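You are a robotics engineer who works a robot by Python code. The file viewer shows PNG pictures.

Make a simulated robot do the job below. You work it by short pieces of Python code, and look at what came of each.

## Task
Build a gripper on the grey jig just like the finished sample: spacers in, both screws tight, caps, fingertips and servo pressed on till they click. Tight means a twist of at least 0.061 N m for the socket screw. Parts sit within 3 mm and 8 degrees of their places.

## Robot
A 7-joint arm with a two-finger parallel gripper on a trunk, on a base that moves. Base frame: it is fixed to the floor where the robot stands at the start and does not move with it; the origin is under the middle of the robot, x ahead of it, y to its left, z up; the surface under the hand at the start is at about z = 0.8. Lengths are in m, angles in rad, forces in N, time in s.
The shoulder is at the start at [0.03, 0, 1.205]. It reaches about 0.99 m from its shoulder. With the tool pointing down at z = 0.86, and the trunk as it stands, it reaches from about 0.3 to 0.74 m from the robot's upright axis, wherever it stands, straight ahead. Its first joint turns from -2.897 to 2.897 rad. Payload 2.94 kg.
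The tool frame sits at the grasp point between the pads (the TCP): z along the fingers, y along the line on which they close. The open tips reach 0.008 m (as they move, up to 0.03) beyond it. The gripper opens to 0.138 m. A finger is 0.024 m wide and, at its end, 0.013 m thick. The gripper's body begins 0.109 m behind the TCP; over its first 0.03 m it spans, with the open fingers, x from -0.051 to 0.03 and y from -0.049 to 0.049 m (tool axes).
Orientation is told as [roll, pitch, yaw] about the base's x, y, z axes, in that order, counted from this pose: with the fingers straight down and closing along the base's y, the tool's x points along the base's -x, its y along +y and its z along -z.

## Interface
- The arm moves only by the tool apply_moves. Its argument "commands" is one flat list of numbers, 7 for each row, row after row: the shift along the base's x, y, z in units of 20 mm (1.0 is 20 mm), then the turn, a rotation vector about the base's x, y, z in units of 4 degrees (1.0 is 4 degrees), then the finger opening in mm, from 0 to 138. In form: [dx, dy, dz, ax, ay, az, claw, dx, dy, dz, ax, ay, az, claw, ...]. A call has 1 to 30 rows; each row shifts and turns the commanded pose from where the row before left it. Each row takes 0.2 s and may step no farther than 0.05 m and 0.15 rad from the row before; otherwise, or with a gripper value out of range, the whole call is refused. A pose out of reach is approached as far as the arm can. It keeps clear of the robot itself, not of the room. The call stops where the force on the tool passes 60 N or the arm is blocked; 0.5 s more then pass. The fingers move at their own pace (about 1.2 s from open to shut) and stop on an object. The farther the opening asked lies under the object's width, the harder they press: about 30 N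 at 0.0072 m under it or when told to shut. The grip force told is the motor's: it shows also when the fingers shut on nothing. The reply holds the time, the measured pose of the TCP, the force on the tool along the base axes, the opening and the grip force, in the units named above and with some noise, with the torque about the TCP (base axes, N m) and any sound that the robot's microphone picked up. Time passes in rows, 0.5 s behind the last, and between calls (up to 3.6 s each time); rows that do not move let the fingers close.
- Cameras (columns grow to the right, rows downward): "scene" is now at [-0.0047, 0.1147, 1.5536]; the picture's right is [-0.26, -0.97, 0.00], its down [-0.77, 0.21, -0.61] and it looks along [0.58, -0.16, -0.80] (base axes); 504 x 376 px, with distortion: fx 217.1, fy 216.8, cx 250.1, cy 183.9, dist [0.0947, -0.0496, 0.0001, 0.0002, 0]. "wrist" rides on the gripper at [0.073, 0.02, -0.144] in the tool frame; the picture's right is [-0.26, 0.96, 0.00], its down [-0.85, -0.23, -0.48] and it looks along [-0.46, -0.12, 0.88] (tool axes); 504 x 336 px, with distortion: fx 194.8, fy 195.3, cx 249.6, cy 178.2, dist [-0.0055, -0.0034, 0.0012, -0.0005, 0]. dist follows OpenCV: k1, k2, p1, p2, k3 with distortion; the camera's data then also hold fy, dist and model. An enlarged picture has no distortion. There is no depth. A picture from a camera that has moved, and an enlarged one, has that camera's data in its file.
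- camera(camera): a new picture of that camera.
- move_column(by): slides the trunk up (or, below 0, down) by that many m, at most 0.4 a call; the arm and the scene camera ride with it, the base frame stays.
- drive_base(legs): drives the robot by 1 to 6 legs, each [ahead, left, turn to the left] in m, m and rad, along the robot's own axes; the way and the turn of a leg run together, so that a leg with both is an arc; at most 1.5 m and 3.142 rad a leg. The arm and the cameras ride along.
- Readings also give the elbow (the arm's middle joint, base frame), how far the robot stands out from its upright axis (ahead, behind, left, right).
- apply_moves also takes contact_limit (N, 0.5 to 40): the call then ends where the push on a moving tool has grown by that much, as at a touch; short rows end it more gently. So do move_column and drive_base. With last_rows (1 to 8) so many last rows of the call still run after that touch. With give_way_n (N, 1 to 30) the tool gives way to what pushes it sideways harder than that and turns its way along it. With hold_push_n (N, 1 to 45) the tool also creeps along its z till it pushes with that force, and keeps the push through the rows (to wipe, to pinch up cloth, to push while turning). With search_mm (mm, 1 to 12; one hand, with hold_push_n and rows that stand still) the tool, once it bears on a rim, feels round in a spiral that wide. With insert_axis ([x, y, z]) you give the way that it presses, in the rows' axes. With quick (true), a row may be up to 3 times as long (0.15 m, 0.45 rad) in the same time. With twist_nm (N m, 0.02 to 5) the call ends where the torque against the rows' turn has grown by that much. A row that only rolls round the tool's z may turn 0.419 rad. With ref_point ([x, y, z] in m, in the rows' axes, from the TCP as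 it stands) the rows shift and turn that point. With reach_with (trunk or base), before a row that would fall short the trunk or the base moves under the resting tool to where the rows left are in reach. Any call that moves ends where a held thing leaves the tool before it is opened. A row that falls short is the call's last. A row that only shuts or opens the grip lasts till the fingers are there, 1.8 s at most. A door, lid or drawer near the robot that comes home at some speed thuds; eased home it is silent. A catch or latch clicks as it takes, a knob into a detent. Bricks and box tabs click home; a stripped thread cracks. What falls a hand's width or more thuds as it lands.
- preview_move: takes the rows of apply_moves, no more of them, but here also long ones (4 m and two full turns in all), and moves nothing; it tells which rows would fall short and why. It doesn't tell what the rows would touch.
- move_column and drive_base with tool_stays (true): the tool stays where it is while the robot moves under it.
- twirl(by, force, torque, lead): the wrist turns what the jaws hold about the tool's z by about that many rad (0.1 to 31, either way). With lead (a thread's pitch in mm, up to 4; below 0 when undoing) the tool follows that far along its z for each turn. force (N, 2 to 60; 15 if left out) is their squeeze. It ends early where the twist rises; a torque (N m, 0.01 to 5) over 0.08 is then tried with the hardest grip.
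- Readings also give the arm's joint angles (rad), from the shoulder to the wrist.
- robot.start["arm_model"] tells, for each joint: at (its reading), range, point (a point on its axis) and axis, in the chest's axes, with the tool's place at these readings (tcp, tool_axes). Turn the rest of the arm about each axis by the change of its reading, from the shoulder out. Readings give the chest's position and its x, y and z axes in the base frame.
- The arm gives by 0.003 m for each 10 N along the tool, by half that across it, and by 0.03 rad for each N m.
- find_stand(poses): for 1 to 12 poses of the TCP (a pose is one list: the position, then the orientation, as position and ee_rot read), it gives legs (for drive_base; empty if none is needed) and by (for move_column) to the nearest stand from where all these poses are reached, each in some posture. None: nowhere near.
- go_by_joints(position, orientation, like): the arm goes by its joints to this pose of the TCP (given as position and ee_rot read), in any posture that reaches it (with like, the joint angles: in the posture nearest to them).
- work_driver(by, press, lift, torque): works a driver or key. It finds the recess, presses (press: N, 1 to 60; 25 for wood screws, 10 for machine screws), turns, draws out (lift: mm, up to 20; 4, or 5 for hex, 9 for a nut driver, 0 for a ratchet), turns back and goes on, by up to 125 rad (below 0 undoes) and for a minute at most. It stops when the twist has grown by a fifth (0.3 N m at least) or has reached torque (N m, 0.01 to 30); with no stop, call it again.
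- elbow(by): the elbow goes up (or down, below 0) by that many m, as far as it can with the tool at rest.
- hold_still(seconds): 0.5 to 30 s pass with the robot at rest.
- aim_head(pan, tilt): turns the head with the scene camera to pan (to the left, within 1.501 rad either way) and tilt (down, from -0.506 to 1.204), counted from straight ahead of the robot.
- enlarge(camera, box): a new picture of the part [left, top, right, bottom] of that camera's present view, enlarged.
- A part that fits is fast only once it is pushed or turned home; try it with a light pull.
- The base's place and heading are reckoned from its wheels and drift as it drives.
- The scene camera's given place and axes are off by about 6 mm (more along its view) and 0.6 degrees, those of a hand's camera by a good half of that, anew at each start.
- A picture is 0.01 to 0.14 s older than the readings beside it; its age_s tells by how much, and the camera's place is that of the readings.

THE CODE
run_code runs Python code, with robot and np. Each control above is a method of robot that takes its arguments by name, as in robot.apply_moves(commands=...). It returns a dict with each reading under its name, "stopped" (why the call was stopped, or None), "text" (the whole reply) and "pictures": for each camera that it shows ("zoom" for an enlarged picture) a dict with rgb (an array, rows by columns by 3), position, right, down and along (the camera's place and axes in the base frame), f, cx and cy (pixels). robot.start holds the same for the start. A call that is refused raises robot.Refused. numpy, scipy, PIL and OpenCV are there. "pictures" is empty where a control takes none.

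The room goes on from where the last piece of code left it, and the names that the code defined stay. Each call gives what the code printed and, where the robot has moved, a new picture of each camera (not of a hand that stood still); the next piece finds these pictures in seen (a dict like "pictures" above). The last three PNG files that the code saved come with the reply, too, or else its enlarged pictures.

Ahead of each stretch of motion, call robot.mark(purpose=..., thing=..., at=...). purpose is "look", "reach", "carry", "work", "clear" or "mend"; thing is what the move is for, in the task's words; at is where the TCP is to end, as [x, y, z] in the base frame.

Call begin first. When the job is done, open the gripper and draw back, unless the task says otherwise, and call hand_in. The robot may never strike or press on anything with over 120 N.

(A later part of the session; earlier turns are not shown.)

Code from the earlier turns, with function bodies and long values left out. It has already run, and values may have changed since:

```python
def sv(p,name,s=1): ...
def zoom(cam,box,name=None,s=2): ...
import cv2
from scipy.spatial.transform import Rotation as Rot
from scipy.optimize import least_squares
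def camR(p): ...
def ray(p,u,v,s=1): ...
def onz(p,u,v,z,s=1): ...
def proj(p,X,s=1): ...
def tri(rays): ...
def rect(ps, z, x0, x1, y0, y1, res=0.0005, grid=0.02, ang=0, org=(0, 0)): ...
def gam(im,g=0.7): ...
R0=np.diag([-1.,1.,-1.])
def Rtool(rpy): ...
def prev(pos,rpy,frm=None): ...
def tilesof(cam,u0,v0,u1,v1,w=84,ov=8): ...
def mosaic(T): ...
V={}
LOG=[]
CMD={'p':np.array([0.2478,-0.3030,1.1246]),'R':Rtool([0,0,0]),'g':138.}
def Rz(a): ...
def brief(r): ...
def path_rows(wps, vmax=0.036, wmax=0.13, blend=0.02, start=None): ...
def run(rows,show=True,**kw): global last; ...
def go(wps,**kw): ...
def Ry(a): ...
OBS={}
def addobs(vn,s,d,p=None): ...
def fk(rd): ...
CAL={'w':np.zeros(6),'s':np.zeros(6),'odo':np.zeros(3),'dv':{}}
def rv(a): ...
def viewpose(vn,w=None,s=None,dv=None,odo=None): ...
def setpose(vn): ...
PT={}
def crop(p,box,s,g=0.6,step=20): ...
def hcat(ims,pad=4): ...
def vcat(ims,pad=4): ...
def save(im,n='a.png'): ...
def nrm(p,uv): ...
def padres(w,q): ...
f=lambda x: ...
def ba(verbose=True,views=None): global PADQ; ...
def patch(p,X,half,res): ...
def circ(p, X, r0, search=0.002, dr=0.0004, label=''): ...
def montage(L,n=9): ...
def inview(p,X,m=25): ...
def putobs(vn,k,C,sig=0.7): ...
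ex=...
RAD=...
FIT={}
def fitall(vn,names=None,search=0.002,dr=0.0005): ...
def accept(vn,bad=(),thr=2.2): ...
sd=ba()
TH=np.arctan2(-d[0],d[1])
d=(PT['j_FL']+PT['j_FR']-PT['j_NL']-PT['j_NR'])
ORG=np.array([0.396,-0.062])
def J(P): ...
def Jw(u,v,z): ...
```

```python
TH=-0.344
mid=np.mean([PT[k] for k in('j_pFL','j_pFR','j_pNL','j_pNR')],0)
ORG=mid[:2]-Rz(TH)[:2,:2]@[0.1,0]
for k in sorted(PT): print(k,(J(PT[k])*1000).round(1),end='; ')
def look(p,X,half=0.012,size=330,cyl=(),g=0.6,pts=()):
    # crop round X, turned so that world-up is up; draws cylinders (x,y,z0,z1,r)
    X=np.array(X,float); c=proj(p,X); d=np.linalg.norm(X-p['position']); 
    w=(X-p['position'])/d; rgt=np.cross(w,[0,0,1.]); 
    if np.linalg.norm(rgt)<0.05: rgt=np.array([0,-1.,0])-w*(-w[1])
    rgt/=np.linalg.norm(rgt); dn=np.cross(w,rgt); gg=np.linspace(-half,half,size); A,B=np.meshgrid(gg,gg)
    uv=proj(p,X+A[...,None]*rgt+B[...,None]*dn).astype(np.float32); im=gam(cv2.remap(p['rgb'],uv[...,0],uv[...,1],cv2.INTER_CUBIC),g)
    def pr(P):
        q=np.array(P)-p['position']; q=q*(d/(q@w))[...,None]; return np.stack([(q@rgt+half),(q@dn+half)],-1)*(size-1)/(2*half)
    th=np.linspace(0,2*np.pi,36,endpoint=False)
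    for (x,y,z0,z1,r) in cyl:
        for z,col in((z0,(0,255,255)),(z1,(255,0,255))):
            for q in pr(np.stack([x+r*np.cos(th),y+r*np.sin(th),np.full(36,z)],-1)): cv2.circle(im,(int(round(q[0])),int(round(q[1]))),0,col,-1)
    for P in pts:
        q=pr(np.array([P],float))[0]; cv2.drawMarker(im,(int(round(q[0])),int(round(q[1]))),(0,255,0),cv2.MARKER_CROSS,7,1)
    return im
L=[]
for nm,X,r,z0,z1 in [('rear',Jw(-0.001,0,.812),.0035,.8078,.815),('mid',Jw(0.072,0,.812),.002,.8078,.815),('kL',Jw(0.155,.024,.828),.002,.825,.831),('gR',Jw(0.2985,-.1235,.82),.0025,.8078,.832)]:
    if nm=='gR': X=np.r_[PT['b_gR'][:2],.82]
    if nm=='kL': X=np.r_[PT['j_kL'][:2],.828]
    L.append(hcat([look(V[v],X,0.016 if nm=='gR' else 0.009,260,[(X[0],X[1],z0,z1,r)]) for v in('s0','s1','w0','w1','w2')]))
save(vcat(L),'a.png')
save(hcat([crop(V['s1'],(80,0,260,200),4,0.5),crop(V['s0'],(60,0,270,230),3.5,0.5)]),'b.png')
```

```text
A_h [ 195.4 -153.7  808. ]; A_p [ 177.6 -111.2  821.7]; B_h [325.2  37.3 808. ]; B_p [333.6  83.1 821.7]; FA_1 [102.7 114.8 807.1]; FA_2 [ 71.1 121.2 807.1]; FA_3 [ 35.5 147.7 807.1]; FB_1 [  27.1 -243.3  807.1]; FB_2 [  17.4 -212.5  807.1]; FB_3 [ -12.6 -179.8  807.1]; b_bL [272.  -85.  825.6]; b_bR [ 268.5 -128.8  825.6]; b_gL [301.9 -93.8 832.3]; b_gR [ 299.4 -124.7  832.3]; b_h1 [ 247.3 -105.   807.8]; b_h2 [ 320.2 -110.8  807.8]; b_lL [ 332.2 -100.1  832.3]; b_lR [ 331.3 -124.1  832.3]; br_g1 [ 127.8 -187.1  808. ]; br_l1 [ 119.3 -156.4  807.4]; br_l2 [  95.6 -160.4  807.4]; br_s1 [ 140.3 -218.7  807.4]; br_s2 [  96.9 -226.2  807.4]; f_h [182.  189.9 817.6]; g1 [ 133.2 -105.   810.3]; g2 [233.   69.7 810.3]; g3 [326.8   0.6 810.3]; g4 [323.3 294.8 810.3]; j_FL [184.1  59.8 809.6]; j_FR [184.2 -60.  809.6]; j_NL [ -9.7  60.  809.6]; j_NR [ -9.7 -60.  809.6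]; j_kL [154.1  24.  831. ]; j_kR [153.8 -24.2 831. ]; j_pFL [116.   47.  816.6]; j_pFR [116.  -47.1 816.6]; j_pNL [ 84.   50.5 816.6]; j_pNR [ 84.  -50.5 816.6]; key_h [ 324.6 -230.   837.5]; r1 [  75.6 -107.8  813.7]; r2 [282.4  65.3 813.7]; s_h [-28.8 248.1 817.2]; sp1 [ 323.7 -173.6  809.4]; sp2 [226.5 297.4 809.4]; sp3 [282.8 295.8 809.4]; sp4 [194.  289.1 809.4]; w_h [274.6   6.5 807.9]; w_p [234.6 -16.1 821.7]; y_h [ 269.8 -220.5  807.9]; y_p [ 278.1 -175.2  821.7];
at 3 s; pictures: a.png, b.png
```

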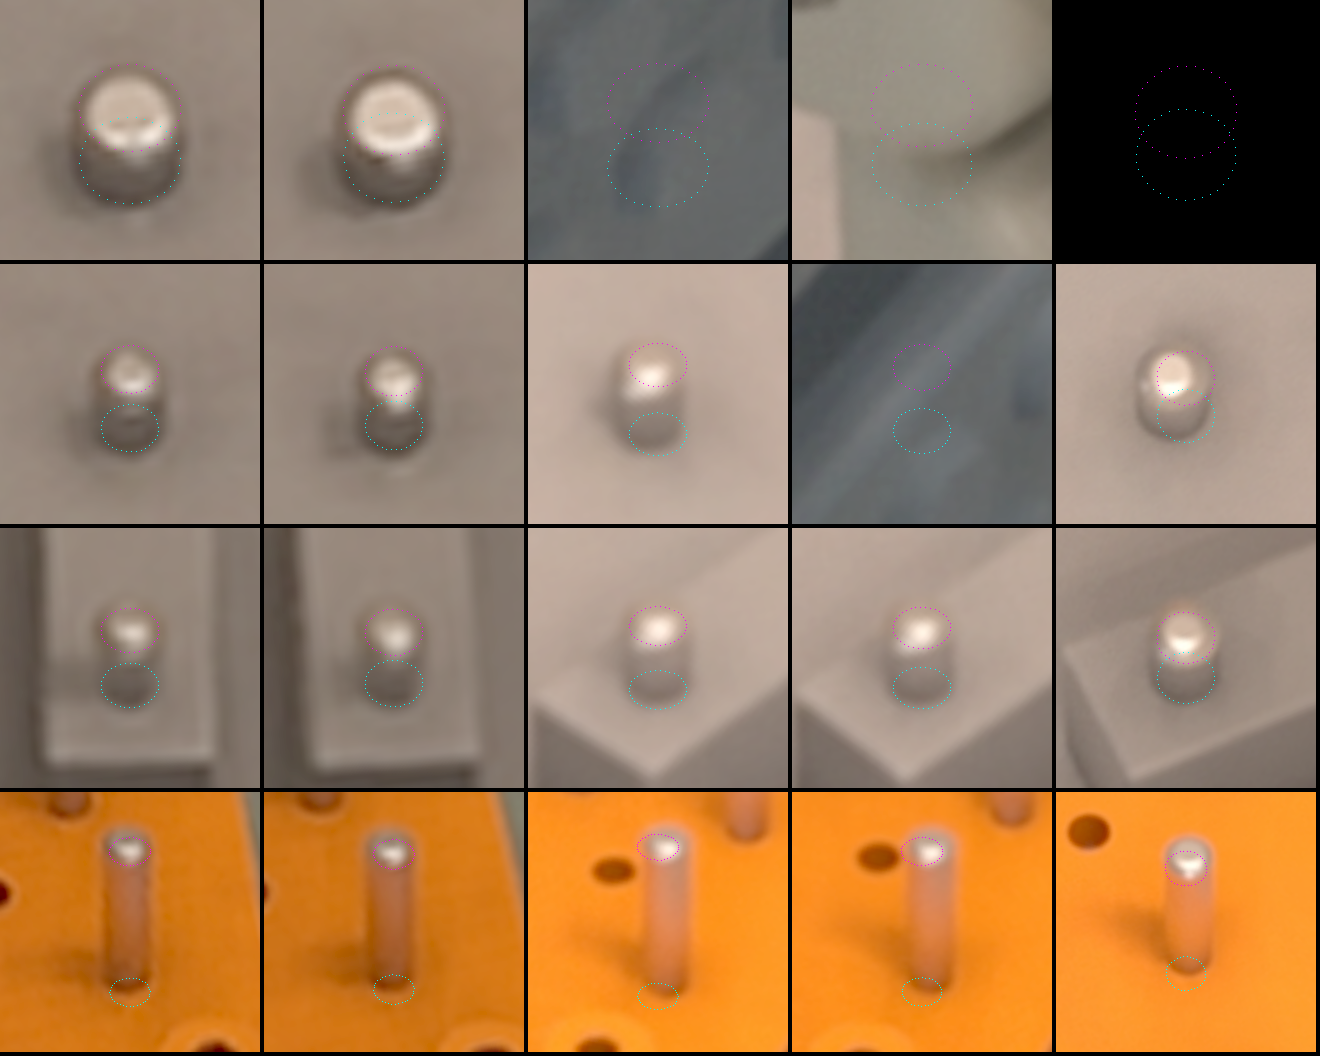

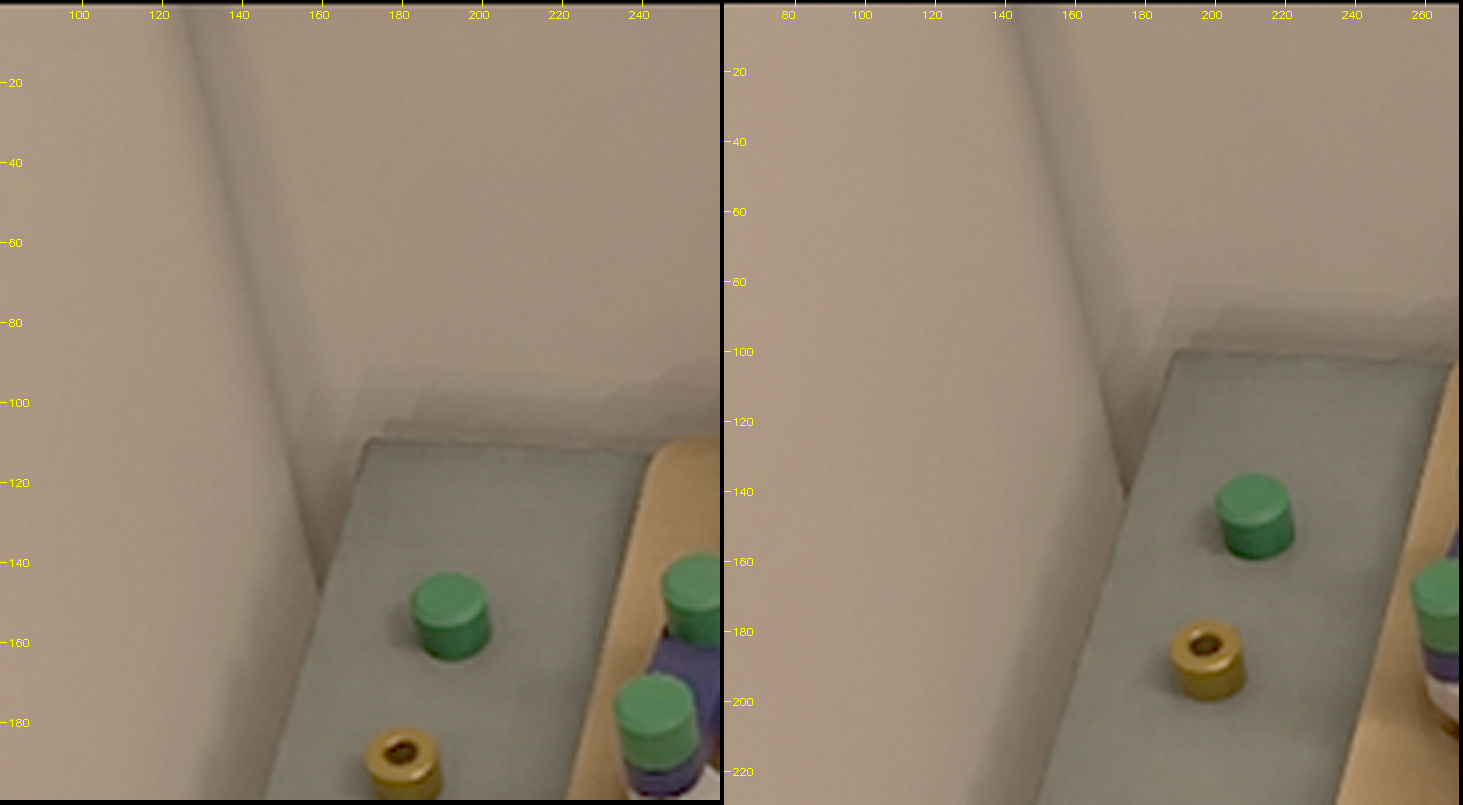

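```python
ls=[]
for v,pts in dict(s1=[(126,3),(143,75),(160,146)],s0=[(141,3),(158,72),(175,143)]).items():
    o=J(V[v]['position']); sl=[]
    for u_,v_ in pts:
        q=J(onz(V[v],u_,v_,0.8)); sl.append((q[1]-o[1])/(q[0]-o[0]))
    print(v,o,sl,[ (uu,round(o[1]+np.mean(sl)*(uu-o[0]),4)) for uu in (0.385,0.40,0.42)])
ps_=V['s1']; print('table corner',J(onz(ps_,172,109,0.7995)))
def toolJ(yawj,lean=(0,0)):
    # tool turned by yawj from the jig's axes
    return Ry(TH+yawj)
pl_dir=PT['b_h2']-PT['b_h1']; pl_yaw=np.arctan2(pl_dir[1],pl_dir[0]); e=pl_dir/np.linalg.norm(pl_dir)
G=PT['b_h1']+e*0.046; print(G,pl_yaw)
save(gam(rect([V['w1']],0.8078,-0.03,0.12,-0.06,0.06,res=0.00015,grid=0.01,ang=pl_yaw,org=PT['b_h1'][:2])),'a.png')
r=go([([G[0]-0.012,G[1]+0.002,0.935],Ry(pl_yaw),78),([G[0],G[1],0.875],Ry(pl_yaw),78,0.025)])
def snap(vn,box=(90,0,504,260)):
    V[vn]=mosaic(tilesof('wrist',*box)); V[vn]['rd']=LOG[-1]; setpose(vn); return V[vn]
p=snap('w3'); sv(p,'b.png',0.55)
```

```text
s1 [-0.3816  0.0484  1.5573] [np.float64(0.38641981043290374), np.float64(0.385818083674469), np.float64(0.38487872635646797)] [(0.385, np.float64(0.3441)), (0.4, np.float64(0.3498)), (0.42, np.float64(0.3576))]
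s0 [-0.443   0.0261  1.5569] [np.float64(0.3862256103368218), np.float64(0.385082450445465), np.float64(0.3842582378850018)] [(0.385, np.float64(0.345)), (0.4, np.float64(0.3508)), (0.42, np.float64(0.3585))]
table corner [0.3777 0.3233 0.7995]
[ 0.6381 -0.2586  0.8078] -0.4223661637438874
t: 5.8 | position: [0.6376, -0.2594, 0.8769] | ee_rot: [-0.003, -0.001, -0.422] | force: [-0.2, -0.3, 0.2] | wrist_torque: [-0.04, 0.0, 0.01] | gripper_width: 0.0775 | grasp_force: 0.0 | joints allow a turn about the tool's z of: [3.665, -3.491]
  cmd [ 0.6381 -0.2586  0.875 ]  meas-cmd mm [-0.5248 -0.8111  1.9   ]  rot err mrad [-3.1463  0.3171  0.3647]
at 6 s; pictures: scene, wrist, a.png, b.png
```

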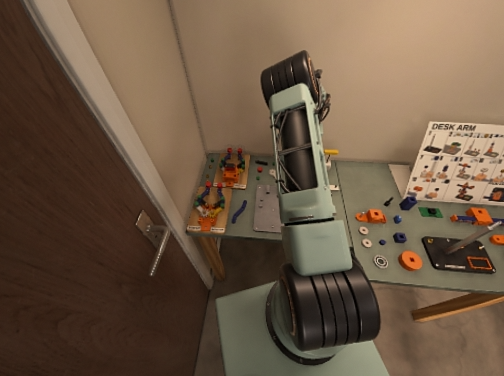

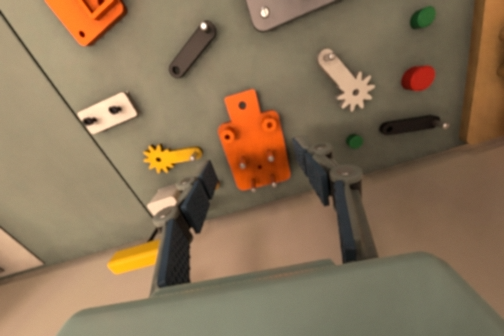

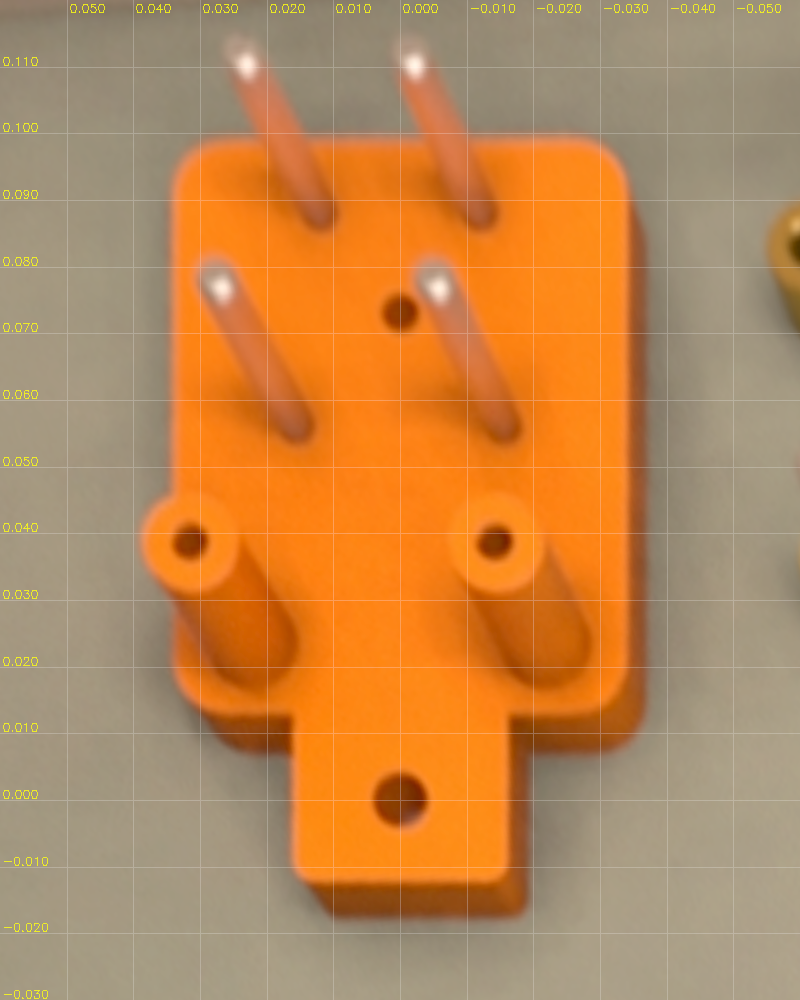

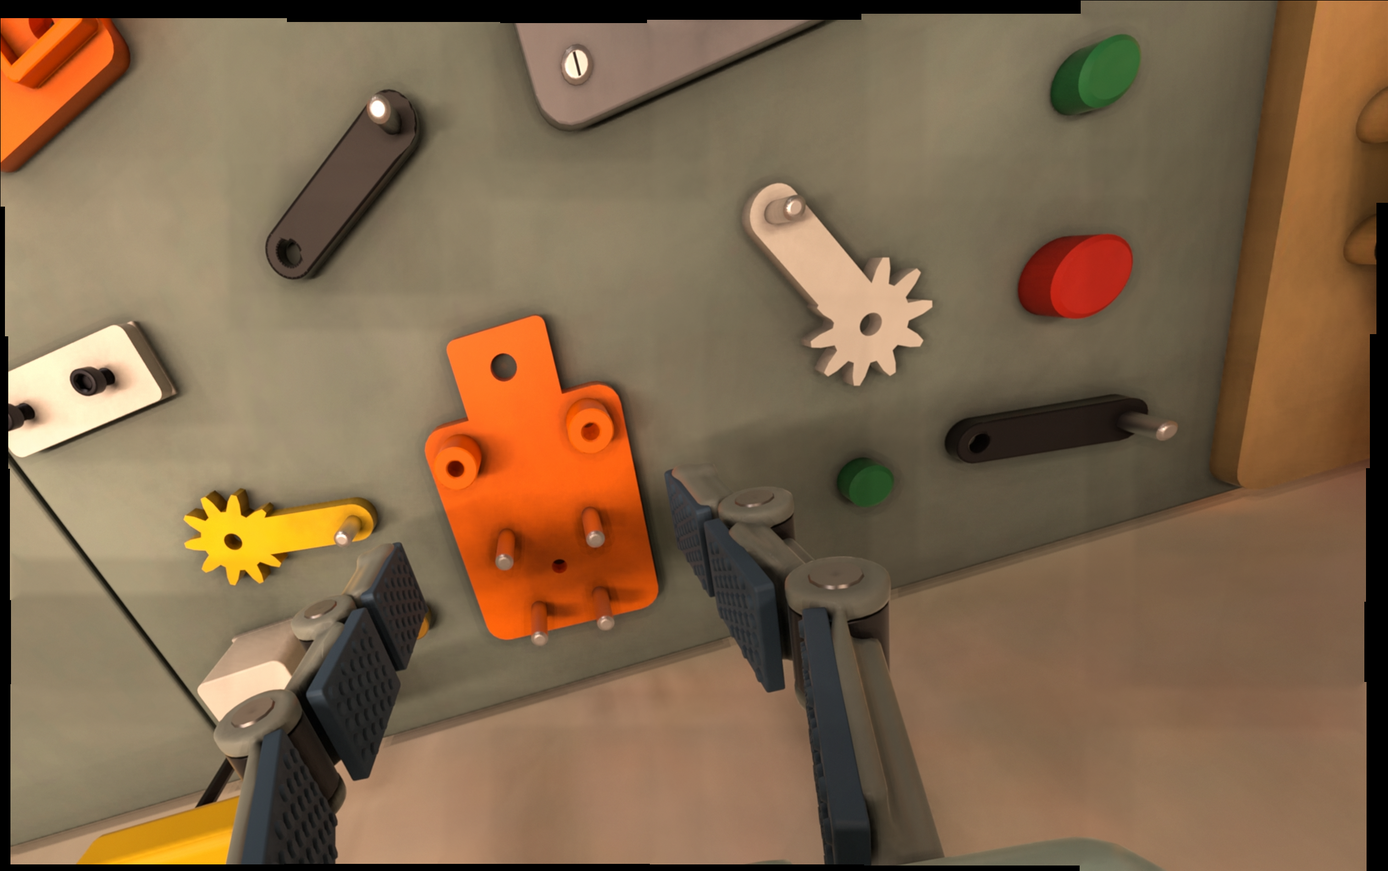

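```python
m=fitall('w3',search=0.003,dr=0.0003); save(m,'a.png')
accept('w3',bad=['sp1'])
sd=ba()
for k in sorted(PT): print(k,(J(PT[k])*1000).round(1),end='; ')
pf,Rf=fk(LOG[-1]); print('\nfk',pf,(pf-CMD['p'])*1000,Rot.from_matrix(Rf@CMD['R'].T).as_rotvec()*1000,LOG[-1]['chest position'])
e=PT['b_h2']-PT['b_h1']; e/=np.linalg.norm(e); n_=np.array([-e[1],e[0],0])
L=[]
for u_,v_ in((.056,-.0155),(.088,.012)):
    X=PT['b_h1']+e*u_+n_*v_
    L.append(hcat([look(V[v],X+[0,0,.012],0.017,300,[(X[0],X[1],X[2],X[2]+.025,.0025)]) for v in('s1','w1','w2','w3')]))
L.append(hcat([look(V[v],PT['y_p']-[0,0,.01],0.017,300,[(PT['y_p'][0],PT['y_p'][1],PT['y_h'][2],PT['y_p'][2],.0025),(PT['y_p'][0],PT['y_p'][1],PT['y_h'][2]-.008,PT['y_h'][2],.007)]) for v in('s1','w1','w2','w3')]))
save(vcat(L),'b.png')
```

```text
wrist mount [-1.5588 -2.7911  0.2586  1.8381 -8.5902  4.4859] sd [0.4005 0.2334 0.9731 1.2979 1.1274 1.0406]
scene [-0.5619  0.7706 -5.151   7.7781 -8.3465 -5.8815] odo [-1.2993  0.3122 -0.2017] pad [12.1478 31.4685  0.1784  1.7507  8.0233 26.5015]
s1 49 rms mm 0.30 dv [-0.34  0.11  0.22  0.02  0.07  0.07] []
w2 38 rms mm 0.11 dv [-0.14 -0.04 -0.1  -0.31  0.06 -0.72] []
w1 30 rms mm 0.19 dv [ 0.19 -0.08 -0.22  0.05  0.3  -0.08] []
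s0 37 rms mm 0.14 dv [ 0.27 -0.08 -0.15 -0.02 -0.14  0.02] []
w0 25 rms mm 0.09 dv [-0.1   0.03  0.22  0.21 -0.14  0.1 ] []
w3 10 rms mm 0.02 dv [ 0.07  0.08  0.08 -0.03 -0.    0.47] []
A_h [ 195.2 -153.8  807.9]; A_p [ 177.4 -111.3  821.7]; B_h [325.   37.  807.9]; B_p [333.4  82.9 821.7]; FA_1 [102.6 114.6 807.2]; FA_2 [ 71.  121.1 807.2]; FA_3 [ 35.4 147.5 807.2]; FB_1 [  26.9 -243.3  807.2]; FB_2 [  17.3 -212.6  807.2]; FB_3 [ -12.8 -179.8  807.1]; b_bL [271.7 -85.3 825.7]; b_bR [ 268.3 -128.9  825.6]; b_gL [301.7 -93.9 832.3]; b_gR [ 299.2 -124.8  832.3]; b_h1 [ 247.2 -105.2  807.7]; b_h2 [ 320.  -110.9  807.7]; b_lL [ 332.  -100.2  832.3]; b_lR [ 331.1 -124.2  832.3]; br_g1 [ 127.8 -187.1  808. ]; br_l1 [ 119.1 -156.5  807.4]; br_l2 [  95.4 -160.5  807.4]; br_s1 [ 140.1 -218.8  807.4]; br_s2 [  96.7 -226.3  807.4]; f_h [181.9 189.7 817.6]; g1 [ 133.1 -105.1  810.1]; g2 [233.1  69.7 810.1]; g3 [326.8   0.5 810.1]; g4 [323.5 294.6 810.1]; j_FL [183.9  59.5 810. ]; j_FR [183.8 -60.1 810. ]; j_NL [ -9.9  59.9 810. ]; j_NR [-10. -60. 810.]; j_kL [154.   23.8 831. ]; j_kR [153.7 -24.3 831. ]; j_pFL [115.9  46.9 816.7]; j_pFR [115.8 -47.2 816.7]; j_pNL [ 83.9  50.4 816.7]; j_pNR [ 83.9 -50.6 816.7]; key_h [ 324.4 -230.1  837.4]; r1 [  75.4 -107.9  813.7]; r2 [282.2  65.1 813.7]; s_h [-28.8 248.  817.3]; sp1 [ 323.5 -173.7  809.3]; sp2 [226.6 297.2 809.3]; sp3 [282.8 295.6 809.3]; sp4 [194.1 289.  809.3]; w_h [274.5   6.4 807.7]; w_p [234.4 -16.3 821.7]; y_h [ 269.6 -220.6  807.7]; y_p [ 277.9 -175.3  821.7]; 
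fk [ 0.637  -0.259   0.8764] [-1.108  -0.4353  1.3725] [-1.988   0.3     0.4276] [0.0638, 0.0003, 1.2047]
at 6 s; pictures: a.png, b.png
```

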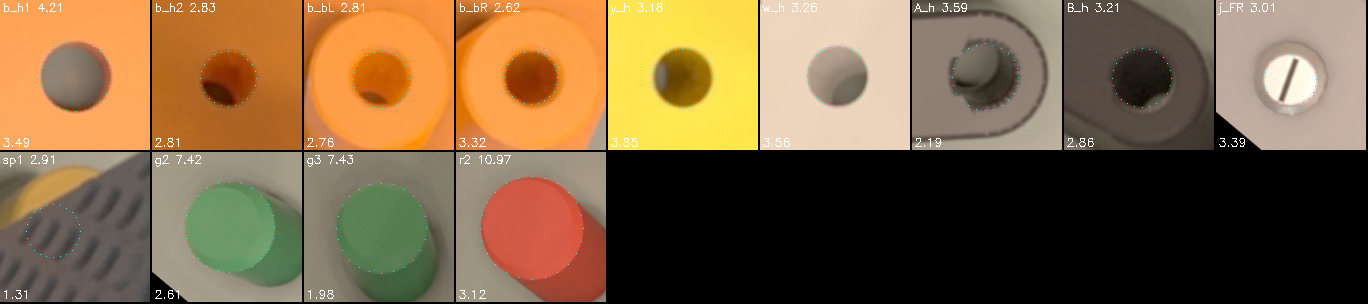

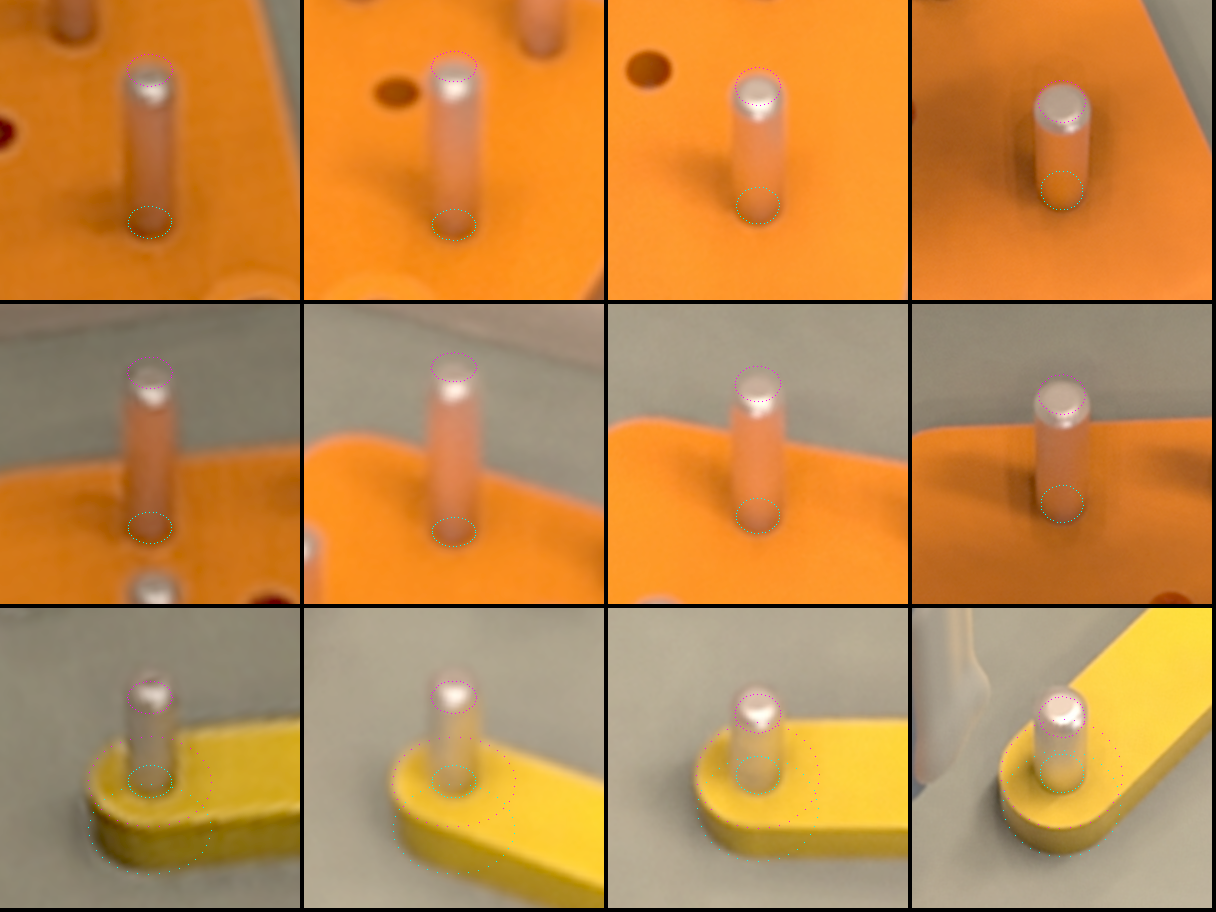

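```python
def tipz(g): return 0.030-(0.07-np.sqrt(0.07**2-(g/2000-0.018)**2))
def toolpose(vn=None):
    if vn is None: return fk(LOG[-1])
    t,R=fk(V[vn]['rd']); dv=CAL['dv'].get(vn,np.zeros(6)); return t+dv[:3],rv(dv[3:])@R
def sync(vn=None):
    CMD['p'],R=toolpose(vn); U,_,Vt=np.linalg.svd(R); CMD['R']=U@Vt
def rep():
    pf,Rf=fk(LOG[-1]); print('  fk',pf,'J',(J(pf)*1000).round(1),'fk-cmd',((pf-CMD['p'])*1000).round(2),(Rot.from_matrix(Rf@CMD['R'].T).as_rotvec()*1000).round(1),'chest',LOG[-1]['chest position'])
def grip(g,**kw): return run([[0,0,0,0,0,0,g]],**kw)
sync('w3')
ZT=0.7997
e=PT['b_h2']-PT['b_h1']; pl_yaw=np.arctan2(e[1],e[0]); e/=np.linalg.norm(e); G=PT['b_h1']+e*0.046
robot.mark(purpose='reach',thing='orange base plate',at=[G[0],G[1],0.83])
r=go([([G[0],G[1],ZT+0.002+tipz(68)],Ry(pl_yaw),78)],vmax=0.015); rep()
r=grip(60); rep()
p=snap('w4',(150,30,400,230)); sv(p,'a.png',0.8)
```

```text
t: 7.3 | position: [0.6388, -0.2587, 0.8282] | ee_rot: [-0.003, -0.001, -0.421] | force: [0.2, -0.1, -0.3] | wrist_torque: [0.0, 0.0, -0.02] | gripper_width: 0.0775 | grasp_force: 0.0 | joints allow a turn about the tool's z of: [3.665, -3.491]
  cmd [ 0.6379 -0.2587  0.8298]  meas-cmd mm [ 0.8551 -0.0189 -1.6469]  rot err mrad [-3.1464  0.3166  2.0897]
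  fk [ 0.6378 -0.2585  0.8296] J [ 292.9 -108.7  829.6] fk-cmd [-0.15  0.16 -0.22] [-3.3 -0.8  2.4] chest [0.0639, 0.0004, 1.2047]
t: 8.3 | position: [0.6387, -0.2587, 0.8284] | ee_rot: [-0.003, -0.001, -0.421] | force: [0.2, -0.6, 0.1] | mean force: [-0.11, 0.11, 0.0] | wrist_torque: [-0.04, -0.03, 0.01] | gripper_width: 0.0681 | grasp_force: 29.5 | joints allow a turn about the tool's z of: [3.665, -3.491]
  cmd [ 0.6379 -0.2587  0.8298]  meas-cmd mm [ 0.7551 -0.0189 -1.4469]  rot err mrad [-3.1464  0.3166  2.0897]
  fk [ 0.6372 -0.2583  0.8296] J [ 292.2 -108.6  829.6] fk-cmd [-0.77  0.43 -0.23] [-2.3  1.1  3. ] chest [0.0638, 0.0004, 1.2047]
at 8 s; pictures: scene, wrist, a.png
```

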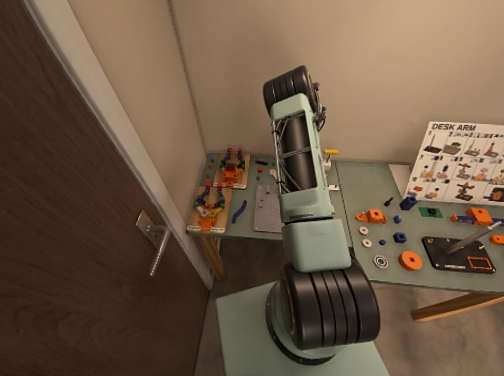

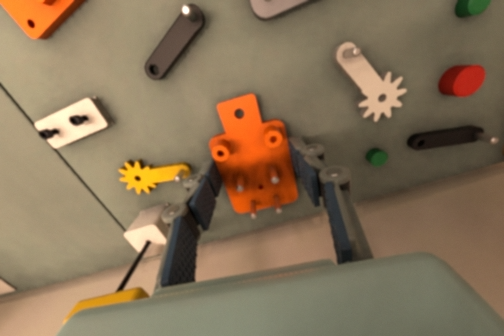

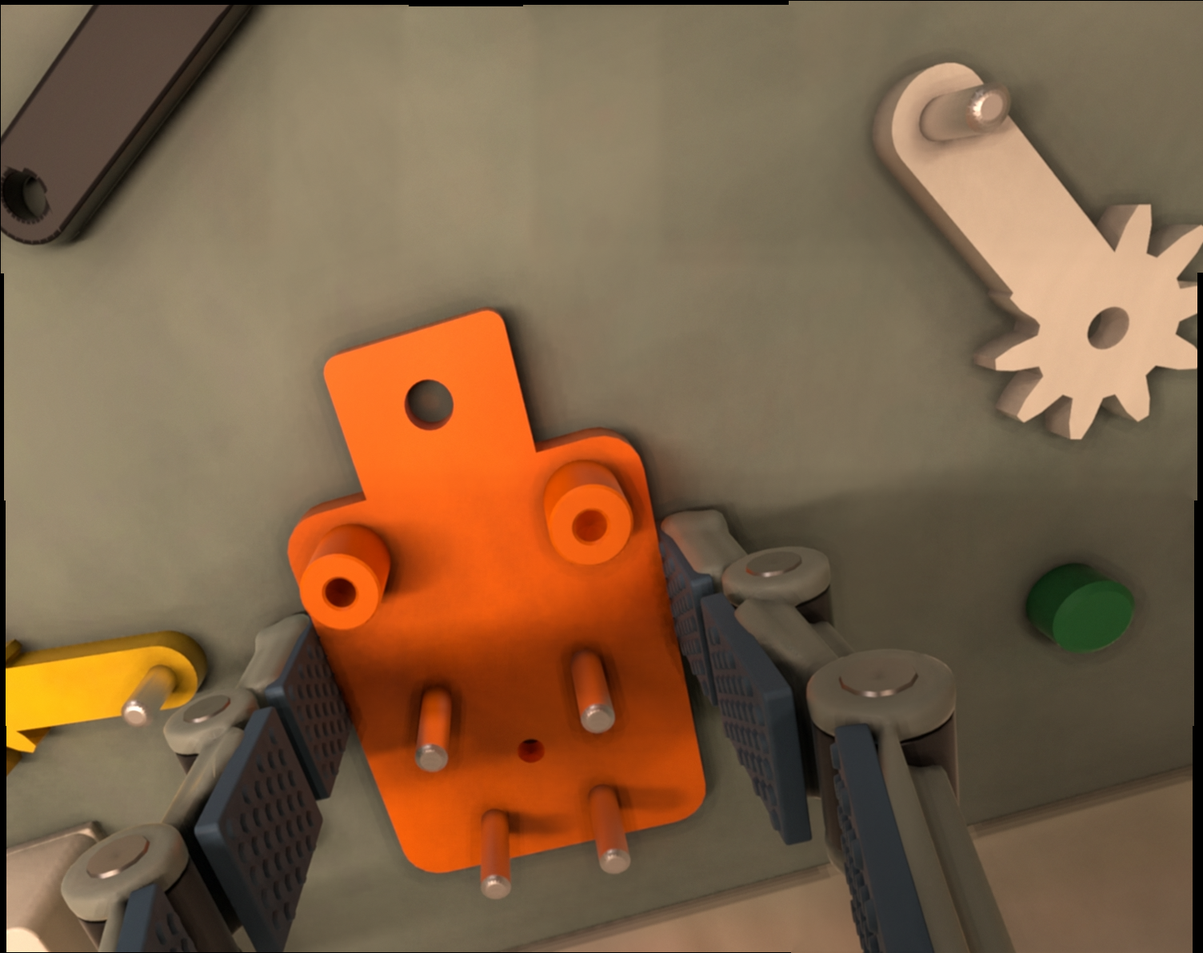

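```python
def locate(vn,names,search=0.002,thr=2.2,sp=0.0006,sr=0.0015,verbose=True):
    L=[];O=[];X=[];nm=[]
    for k in names:
        if not inview(V[vn],PT[k],30): continue
        C,r,s,vis=circ(V[vn],PT[k],RAD[k]/1000,search,0.0003,k); cv2.putText(vis,'%.2f'%s,(2,146),0,0.4,(255,255,255),1); L.append(vis)
        if s>thr: O.append(nrm(V[vn],proj(V[vn],C))); X.append(PT[k]); nm.append(k)
    if not O: print('no features'); return L
    O=np.array(O);X=np.array(X); wt=np.array([0.0004 if k[0] in 'gr' or k.startswith(('j_F','j_N')) else 0.00018 for k in nm])
    def f(dv,det=False):
        o,Rc=viewpose(vn,dv=dv); c=(X-o)@Rc; e=(c[:,:2]/c[:,2:]-O)*c[:,2:]
        if det: return e*1000
        return np.r_[(e/wt[:,None]).ravel(),dv[:3]/sp,dv[3:]/sr]
    S=least_squares(f,np.zeros(6),x_scale=0.001,loss='soft_l1',f_scale=2.0); CAL['dv'][vn]=S.x; setpose(vn)
    if verbose: print(vn,'dv',(S.x*1000).round(2),{k:q.round(2).tolist() for k,q in zip(nm,f(S.x,True))})
    FIT[vn]={k:(o_,) for k,o_ in zip(nm,O)}
    return L
def totool(vn,X): t,R=toolpose(vn); return (np.array(X)-t)@R
def fromtool(vn,X): t,R=toolpose(vn); return t+np.array(X)@R.T
L=locate('w4',['w_h','y_h','g3','A_h','B_h'])
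H={}
for k in('b_h1','b_h2','b_bL','b_bR'):
    C,r,s,vis=circ(V['w4'],PT[k],RAD[k]/1000+0.0001,0.002,0.0003,k); L.append(vis); H[k]=totool('w4',C); print(k,(C-PT[k])*1000,H[k]*1000)
save(montage(L),'a.png')
# jig pins from head pictures
for v in('s0','s1','w2'):
    pass
L=[]
for nm,X,r,z0,z1 in [('rear',Jw(-0.0015,0,.812),.004,.8077,.8145),('mid',Jw(0.0715,0,.812),.0025,.8077,.8145)]:
    L.append(hcat([look(V[v],X,0.008,330,[(X[0],X[1],z0,z1,r)]) for v in('s0','s1','w0','w2')]))
save(vcat(L),'b.png')
```

```text
w4 dv [ 0.45  0.21  0.3   0.24 -0.1  -0.27] {'w_h': [0.04, 0.03]}
b_h1 [0.056 0.246 0.   ] [45.4992 -0.0282 22.2088]
b_h2 [-0.004  0.476  0.   ] [-27.4034  -0.0441  22.1954]
b_bL [-0.086  0.38   0.   ] [22.7523 21.6896  4.214 ]
b_bR [0.116 0.366 0.   ] [ 22.6596 -21.987    4.3314]
at 8 s; pictures: a.png, b.png
```

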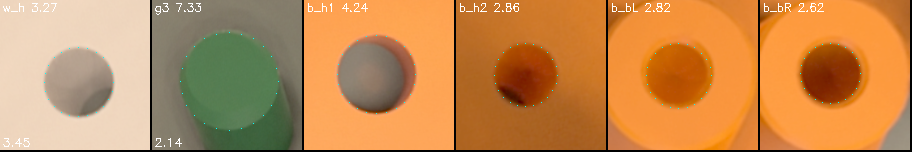

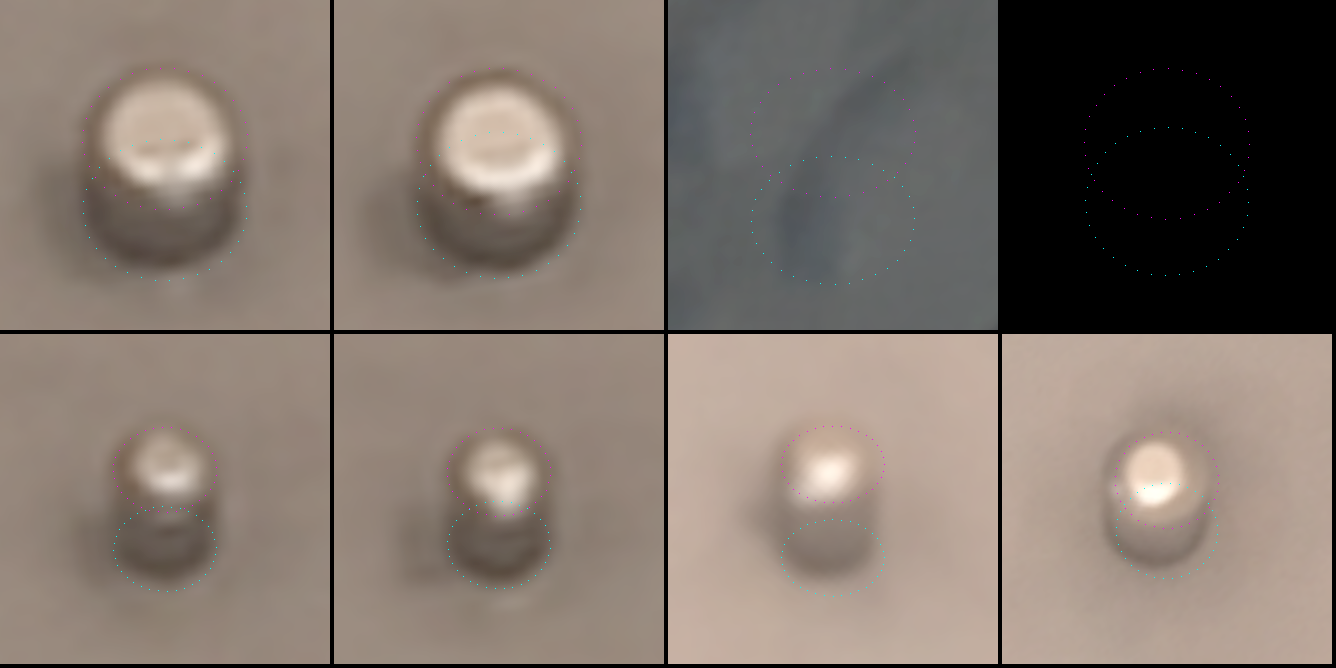

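```python
ORG=Jw(-0.0021,0,0)[:2]
ZJ=0.8087
def solve_pose(hs,ts,Rbase=None):
    # level tool pose (yaw only) that puts tool points hs on world points ts
    hs=np.array(hs);ts=np.array(ts); Rb=R0 if Rbase is None else Rbase
    a=hs@Rb.T; ac=a-a.mean(0); tc=ts-ts.mean(0)
    yaw=np.arctan2((ac[:,0]*tc[:,1]-ac[:,1]*tc[:,0]).sum(),(ac[:,:2]*tc[:,:2]).sum())
    R=Rz(yaw)@Rb; return ts.mean(0)-R@hs.mean(0),R,yaw
t4,R4=toolpose('w4'); sync('w4')
Pt,Rt,yw=solve_pose([H['b_h1'],H['b_h2']],[Jw(0,0,ZJ+.008),Jw(0.073,0,ZJ+.008)],R4); print(Pt,yw)
robot.mark(purpose='carry',thing='orange base plate',at=list(Pt))
p0=CMD['p'].copy()
r=go([(p0+[0,0,0.03],R4,60,0.02),(p0+[-0.02,0.015,0.055],R4,60),(Pt+[0.015,-0.015,0.045],Rt,60),(Pt+[0,0,0.025],Rt,60,0.02),(Pt+[0,0,0.011],Rt,60,0.012)]); rep()
p=snap('w5',(100,0,450,250)); sv(p,'a.png',0.6)
L=locate('w5',['j_NL','j_NR','j_pNL','j_pNR','j_pFL','j_pFR','r1','g1','FA_1','FA_2','FA_3','br_l1','br_l2','j_FL','j_FR'])
for k in H:
    X=fromtool('w5',H[k]); C,r_,s,vis=circ(V['w5'],X,RAD[k]/1000+0.0001,0.002,0.0003,k); L.append(vis); print(k,(C-X)*1000,J(C)*1000)
save(montage(L),'b.png')
```

```text
[ 0.4397 -0.072   0.8389] 0.07655235625545322
t: 11.3 | position: [0.4401, -0.0723, 0.8492] | ee_rot: [0.001, 0.006, -0.352] | force: [0.4, -0.4, -0.9] | wrist_torque: [0.03, 0.02, 0.02] | gripper_width: 0.0681 | grasp_force: 29.5 | joints allow a turn about the tool's z of: [4.014, -4.189]
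  cmd [ 0.4397 -0.072   0.8499]  meas-cmd mm [ 0.4293 -0.3009 -0.7008]  rot err mrad [ 5.1113  4.4024 -8.2275]
  fk [ 0.4399 -0.0727  0.8489] J [ 46.   -0.5 848.9] fk-cmd [ 0.27 -0.71 -0.96] [ 5.5  3.7 -8.6] chest [0.0639, 0.0004, 1.2049]
w5 dv [ 0.61 -0.1   0.31 -0.6  -0.11  0.1 ] {'j_NR': [0.16, 0.12], 'FA_1': [0.04, -0.06], 'FA_2': [-0.01, -0.01], 'FA_3': [-0.0, 0.06], 'br_l1': [-0.02, 0.02], 'br_l2': [-0.02, 0.02]}
b_h1 [-0.1   0.08  0.  ] [  0.9208   0.0402 827.2761]
b_h2 [ 0.01  -0.064  0.   ] [ 73.972   -0.6787 826.9127]
b_bL [0.174 0.106 0.   ] [ 24.1889  21.6653 845.1764]
b_bR [-0.04  -0.016  0.   ] [ 23.7582 -22.1975 845.0115]
at 11 s; pictures: scene, wrist, a.png, b.png
```

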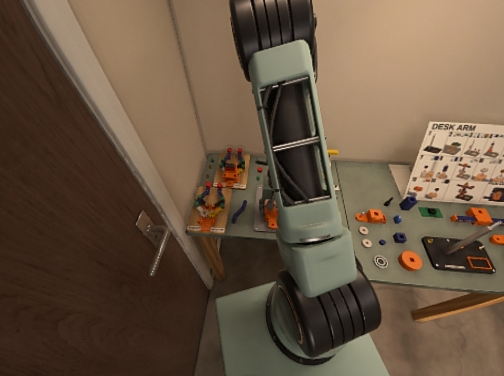

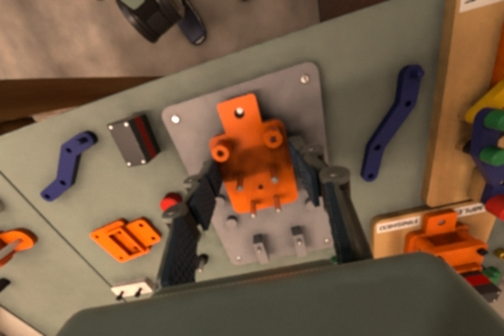

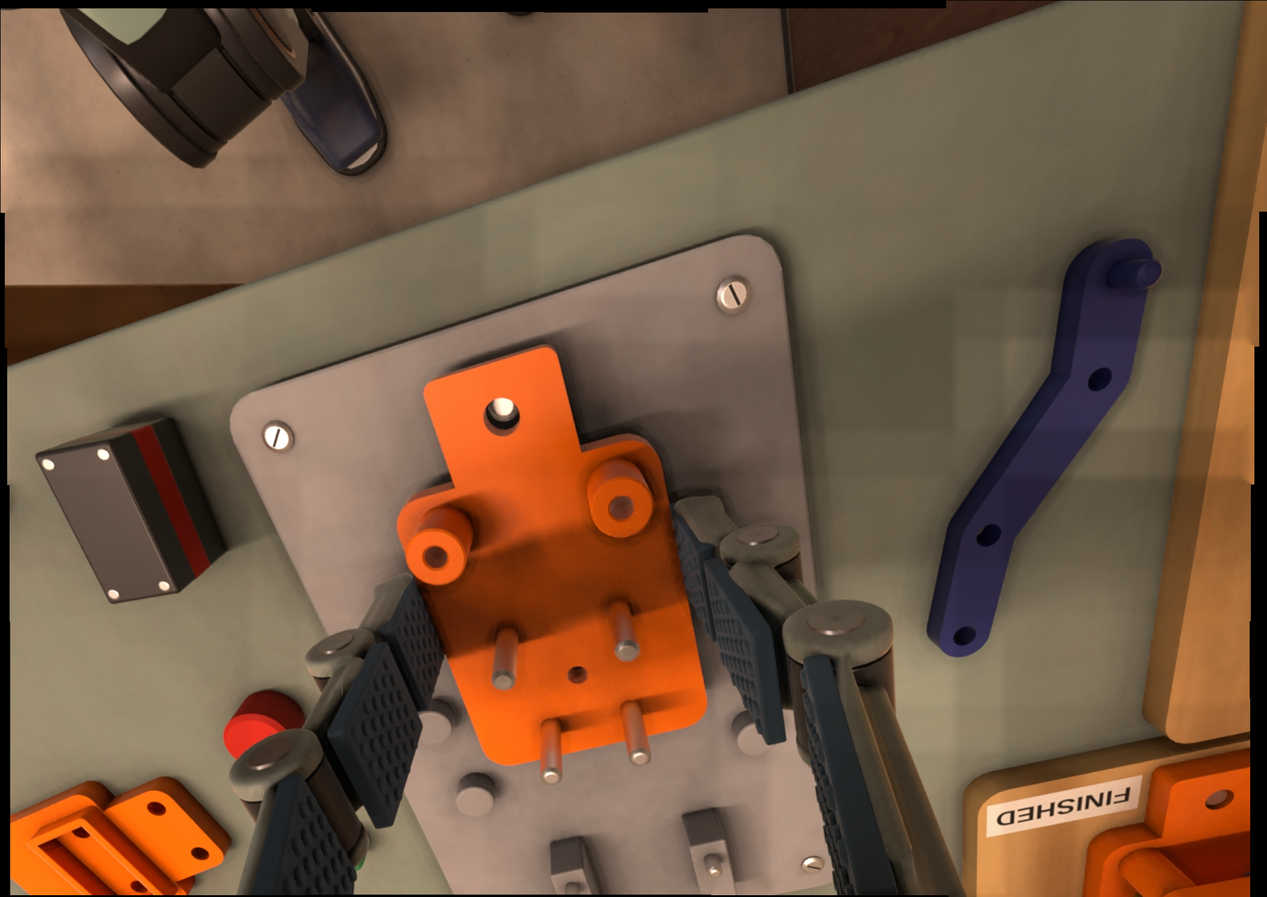

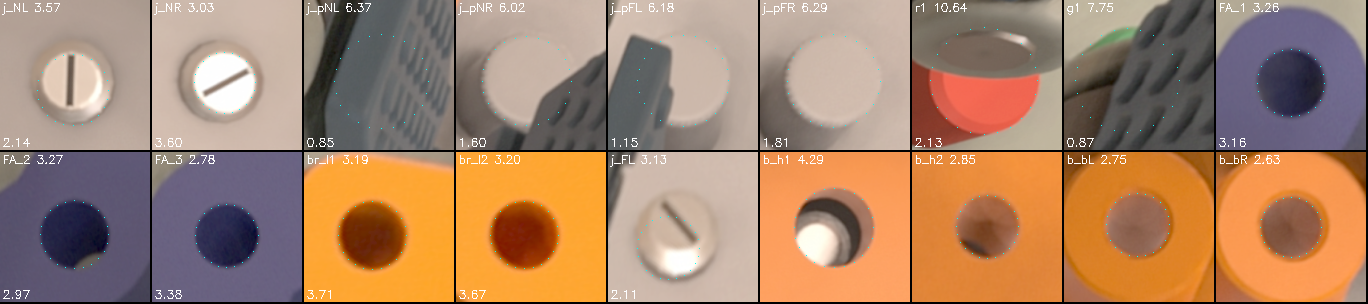

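```python
sync('w5')
Pt,Rt,yw=solve_pose([H['b_h1'],H['b_h2']],[Jw(0,0,ZJ+.008),Jw(0.073,0,ZJ+.008)],R4)
r=go([(Pt+[0,0,0.008],Rt,60,0.003),(Pt+[0,0,-0.001],Rt,60,0.003)],contact_limit=8); rep()
p=snap('w6',(100,30,450,250)); sv(p,'a.png',0.6)
L=locate('w6',['j_NL','j_NR','j_pFR','FA_1','FA_2','FA_3','br_l1','br_l2'])
for k in H:
    X=fromtool('w6',H[k]); C,r_,s,vis=circ(V['w6'],X,RAD[k]/1000+0.0001,0.002,0.0003,k); L.append(vis); print(k,(C-X)*1000,J(C)*1000)
save(montage(L),'b.png')
```

```text
t: 12.7 | position: [0.4395, -0.072, 0.8406] | ee_rot: [0.001, -0.002, -0.345] | force: [0.6, 0.2, 3.9] | wrist_torque: [-0.05, 0.2, 0.0] | gripper_width: 0.0681 | grasp_force: 29.0 | joints allow a turn about the tool's z of: [4.014, -4.363]
  cmd [ 0.4397 -0.072   0.8379]  meas-cmd mm [-0.1707 -0.0009  2.6992]  rot err mrad [ 2.3948 -3.11   -1.2143]
  fk [ 0.4386 -0.072   0.8394] J [ 44.5  -0.2 839.4] fk-cmd [-1.08  0.03  1.5 ] [ 2.3 -2.3 -2. ] chest [0.0637, 0.0004, 1.205]
w6 dv [ 0.7   0.24  0.31 -0.7  -0.09  1.28] {'j_NR': [0.15, 0.09], 'FA_1': [0.05, -0.02], 'FA_2': [-0.06, -0.05], 'FA_3': [0.02, 0.01], 'br_l1': [-0.0, 0.04], 'br_l2': [0.01, 0.04]}
b_h1 [-0.054  0.     0.   ] [ -0.4085   0.1977 817.4306]
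b_h2 [-0.066  0.02   0.   ] [ 72.4759   0.1625 817.5603]
b_bL [0.176 0.1   0.   ] [ 22.5026  22.0754 835.463 ]
b_bR [-0.026 -0.016  0.   ] [ 22.424  -21.7786 835.343 ]
at 13 s; pictures: scene, wrist, a.png, b.png
```

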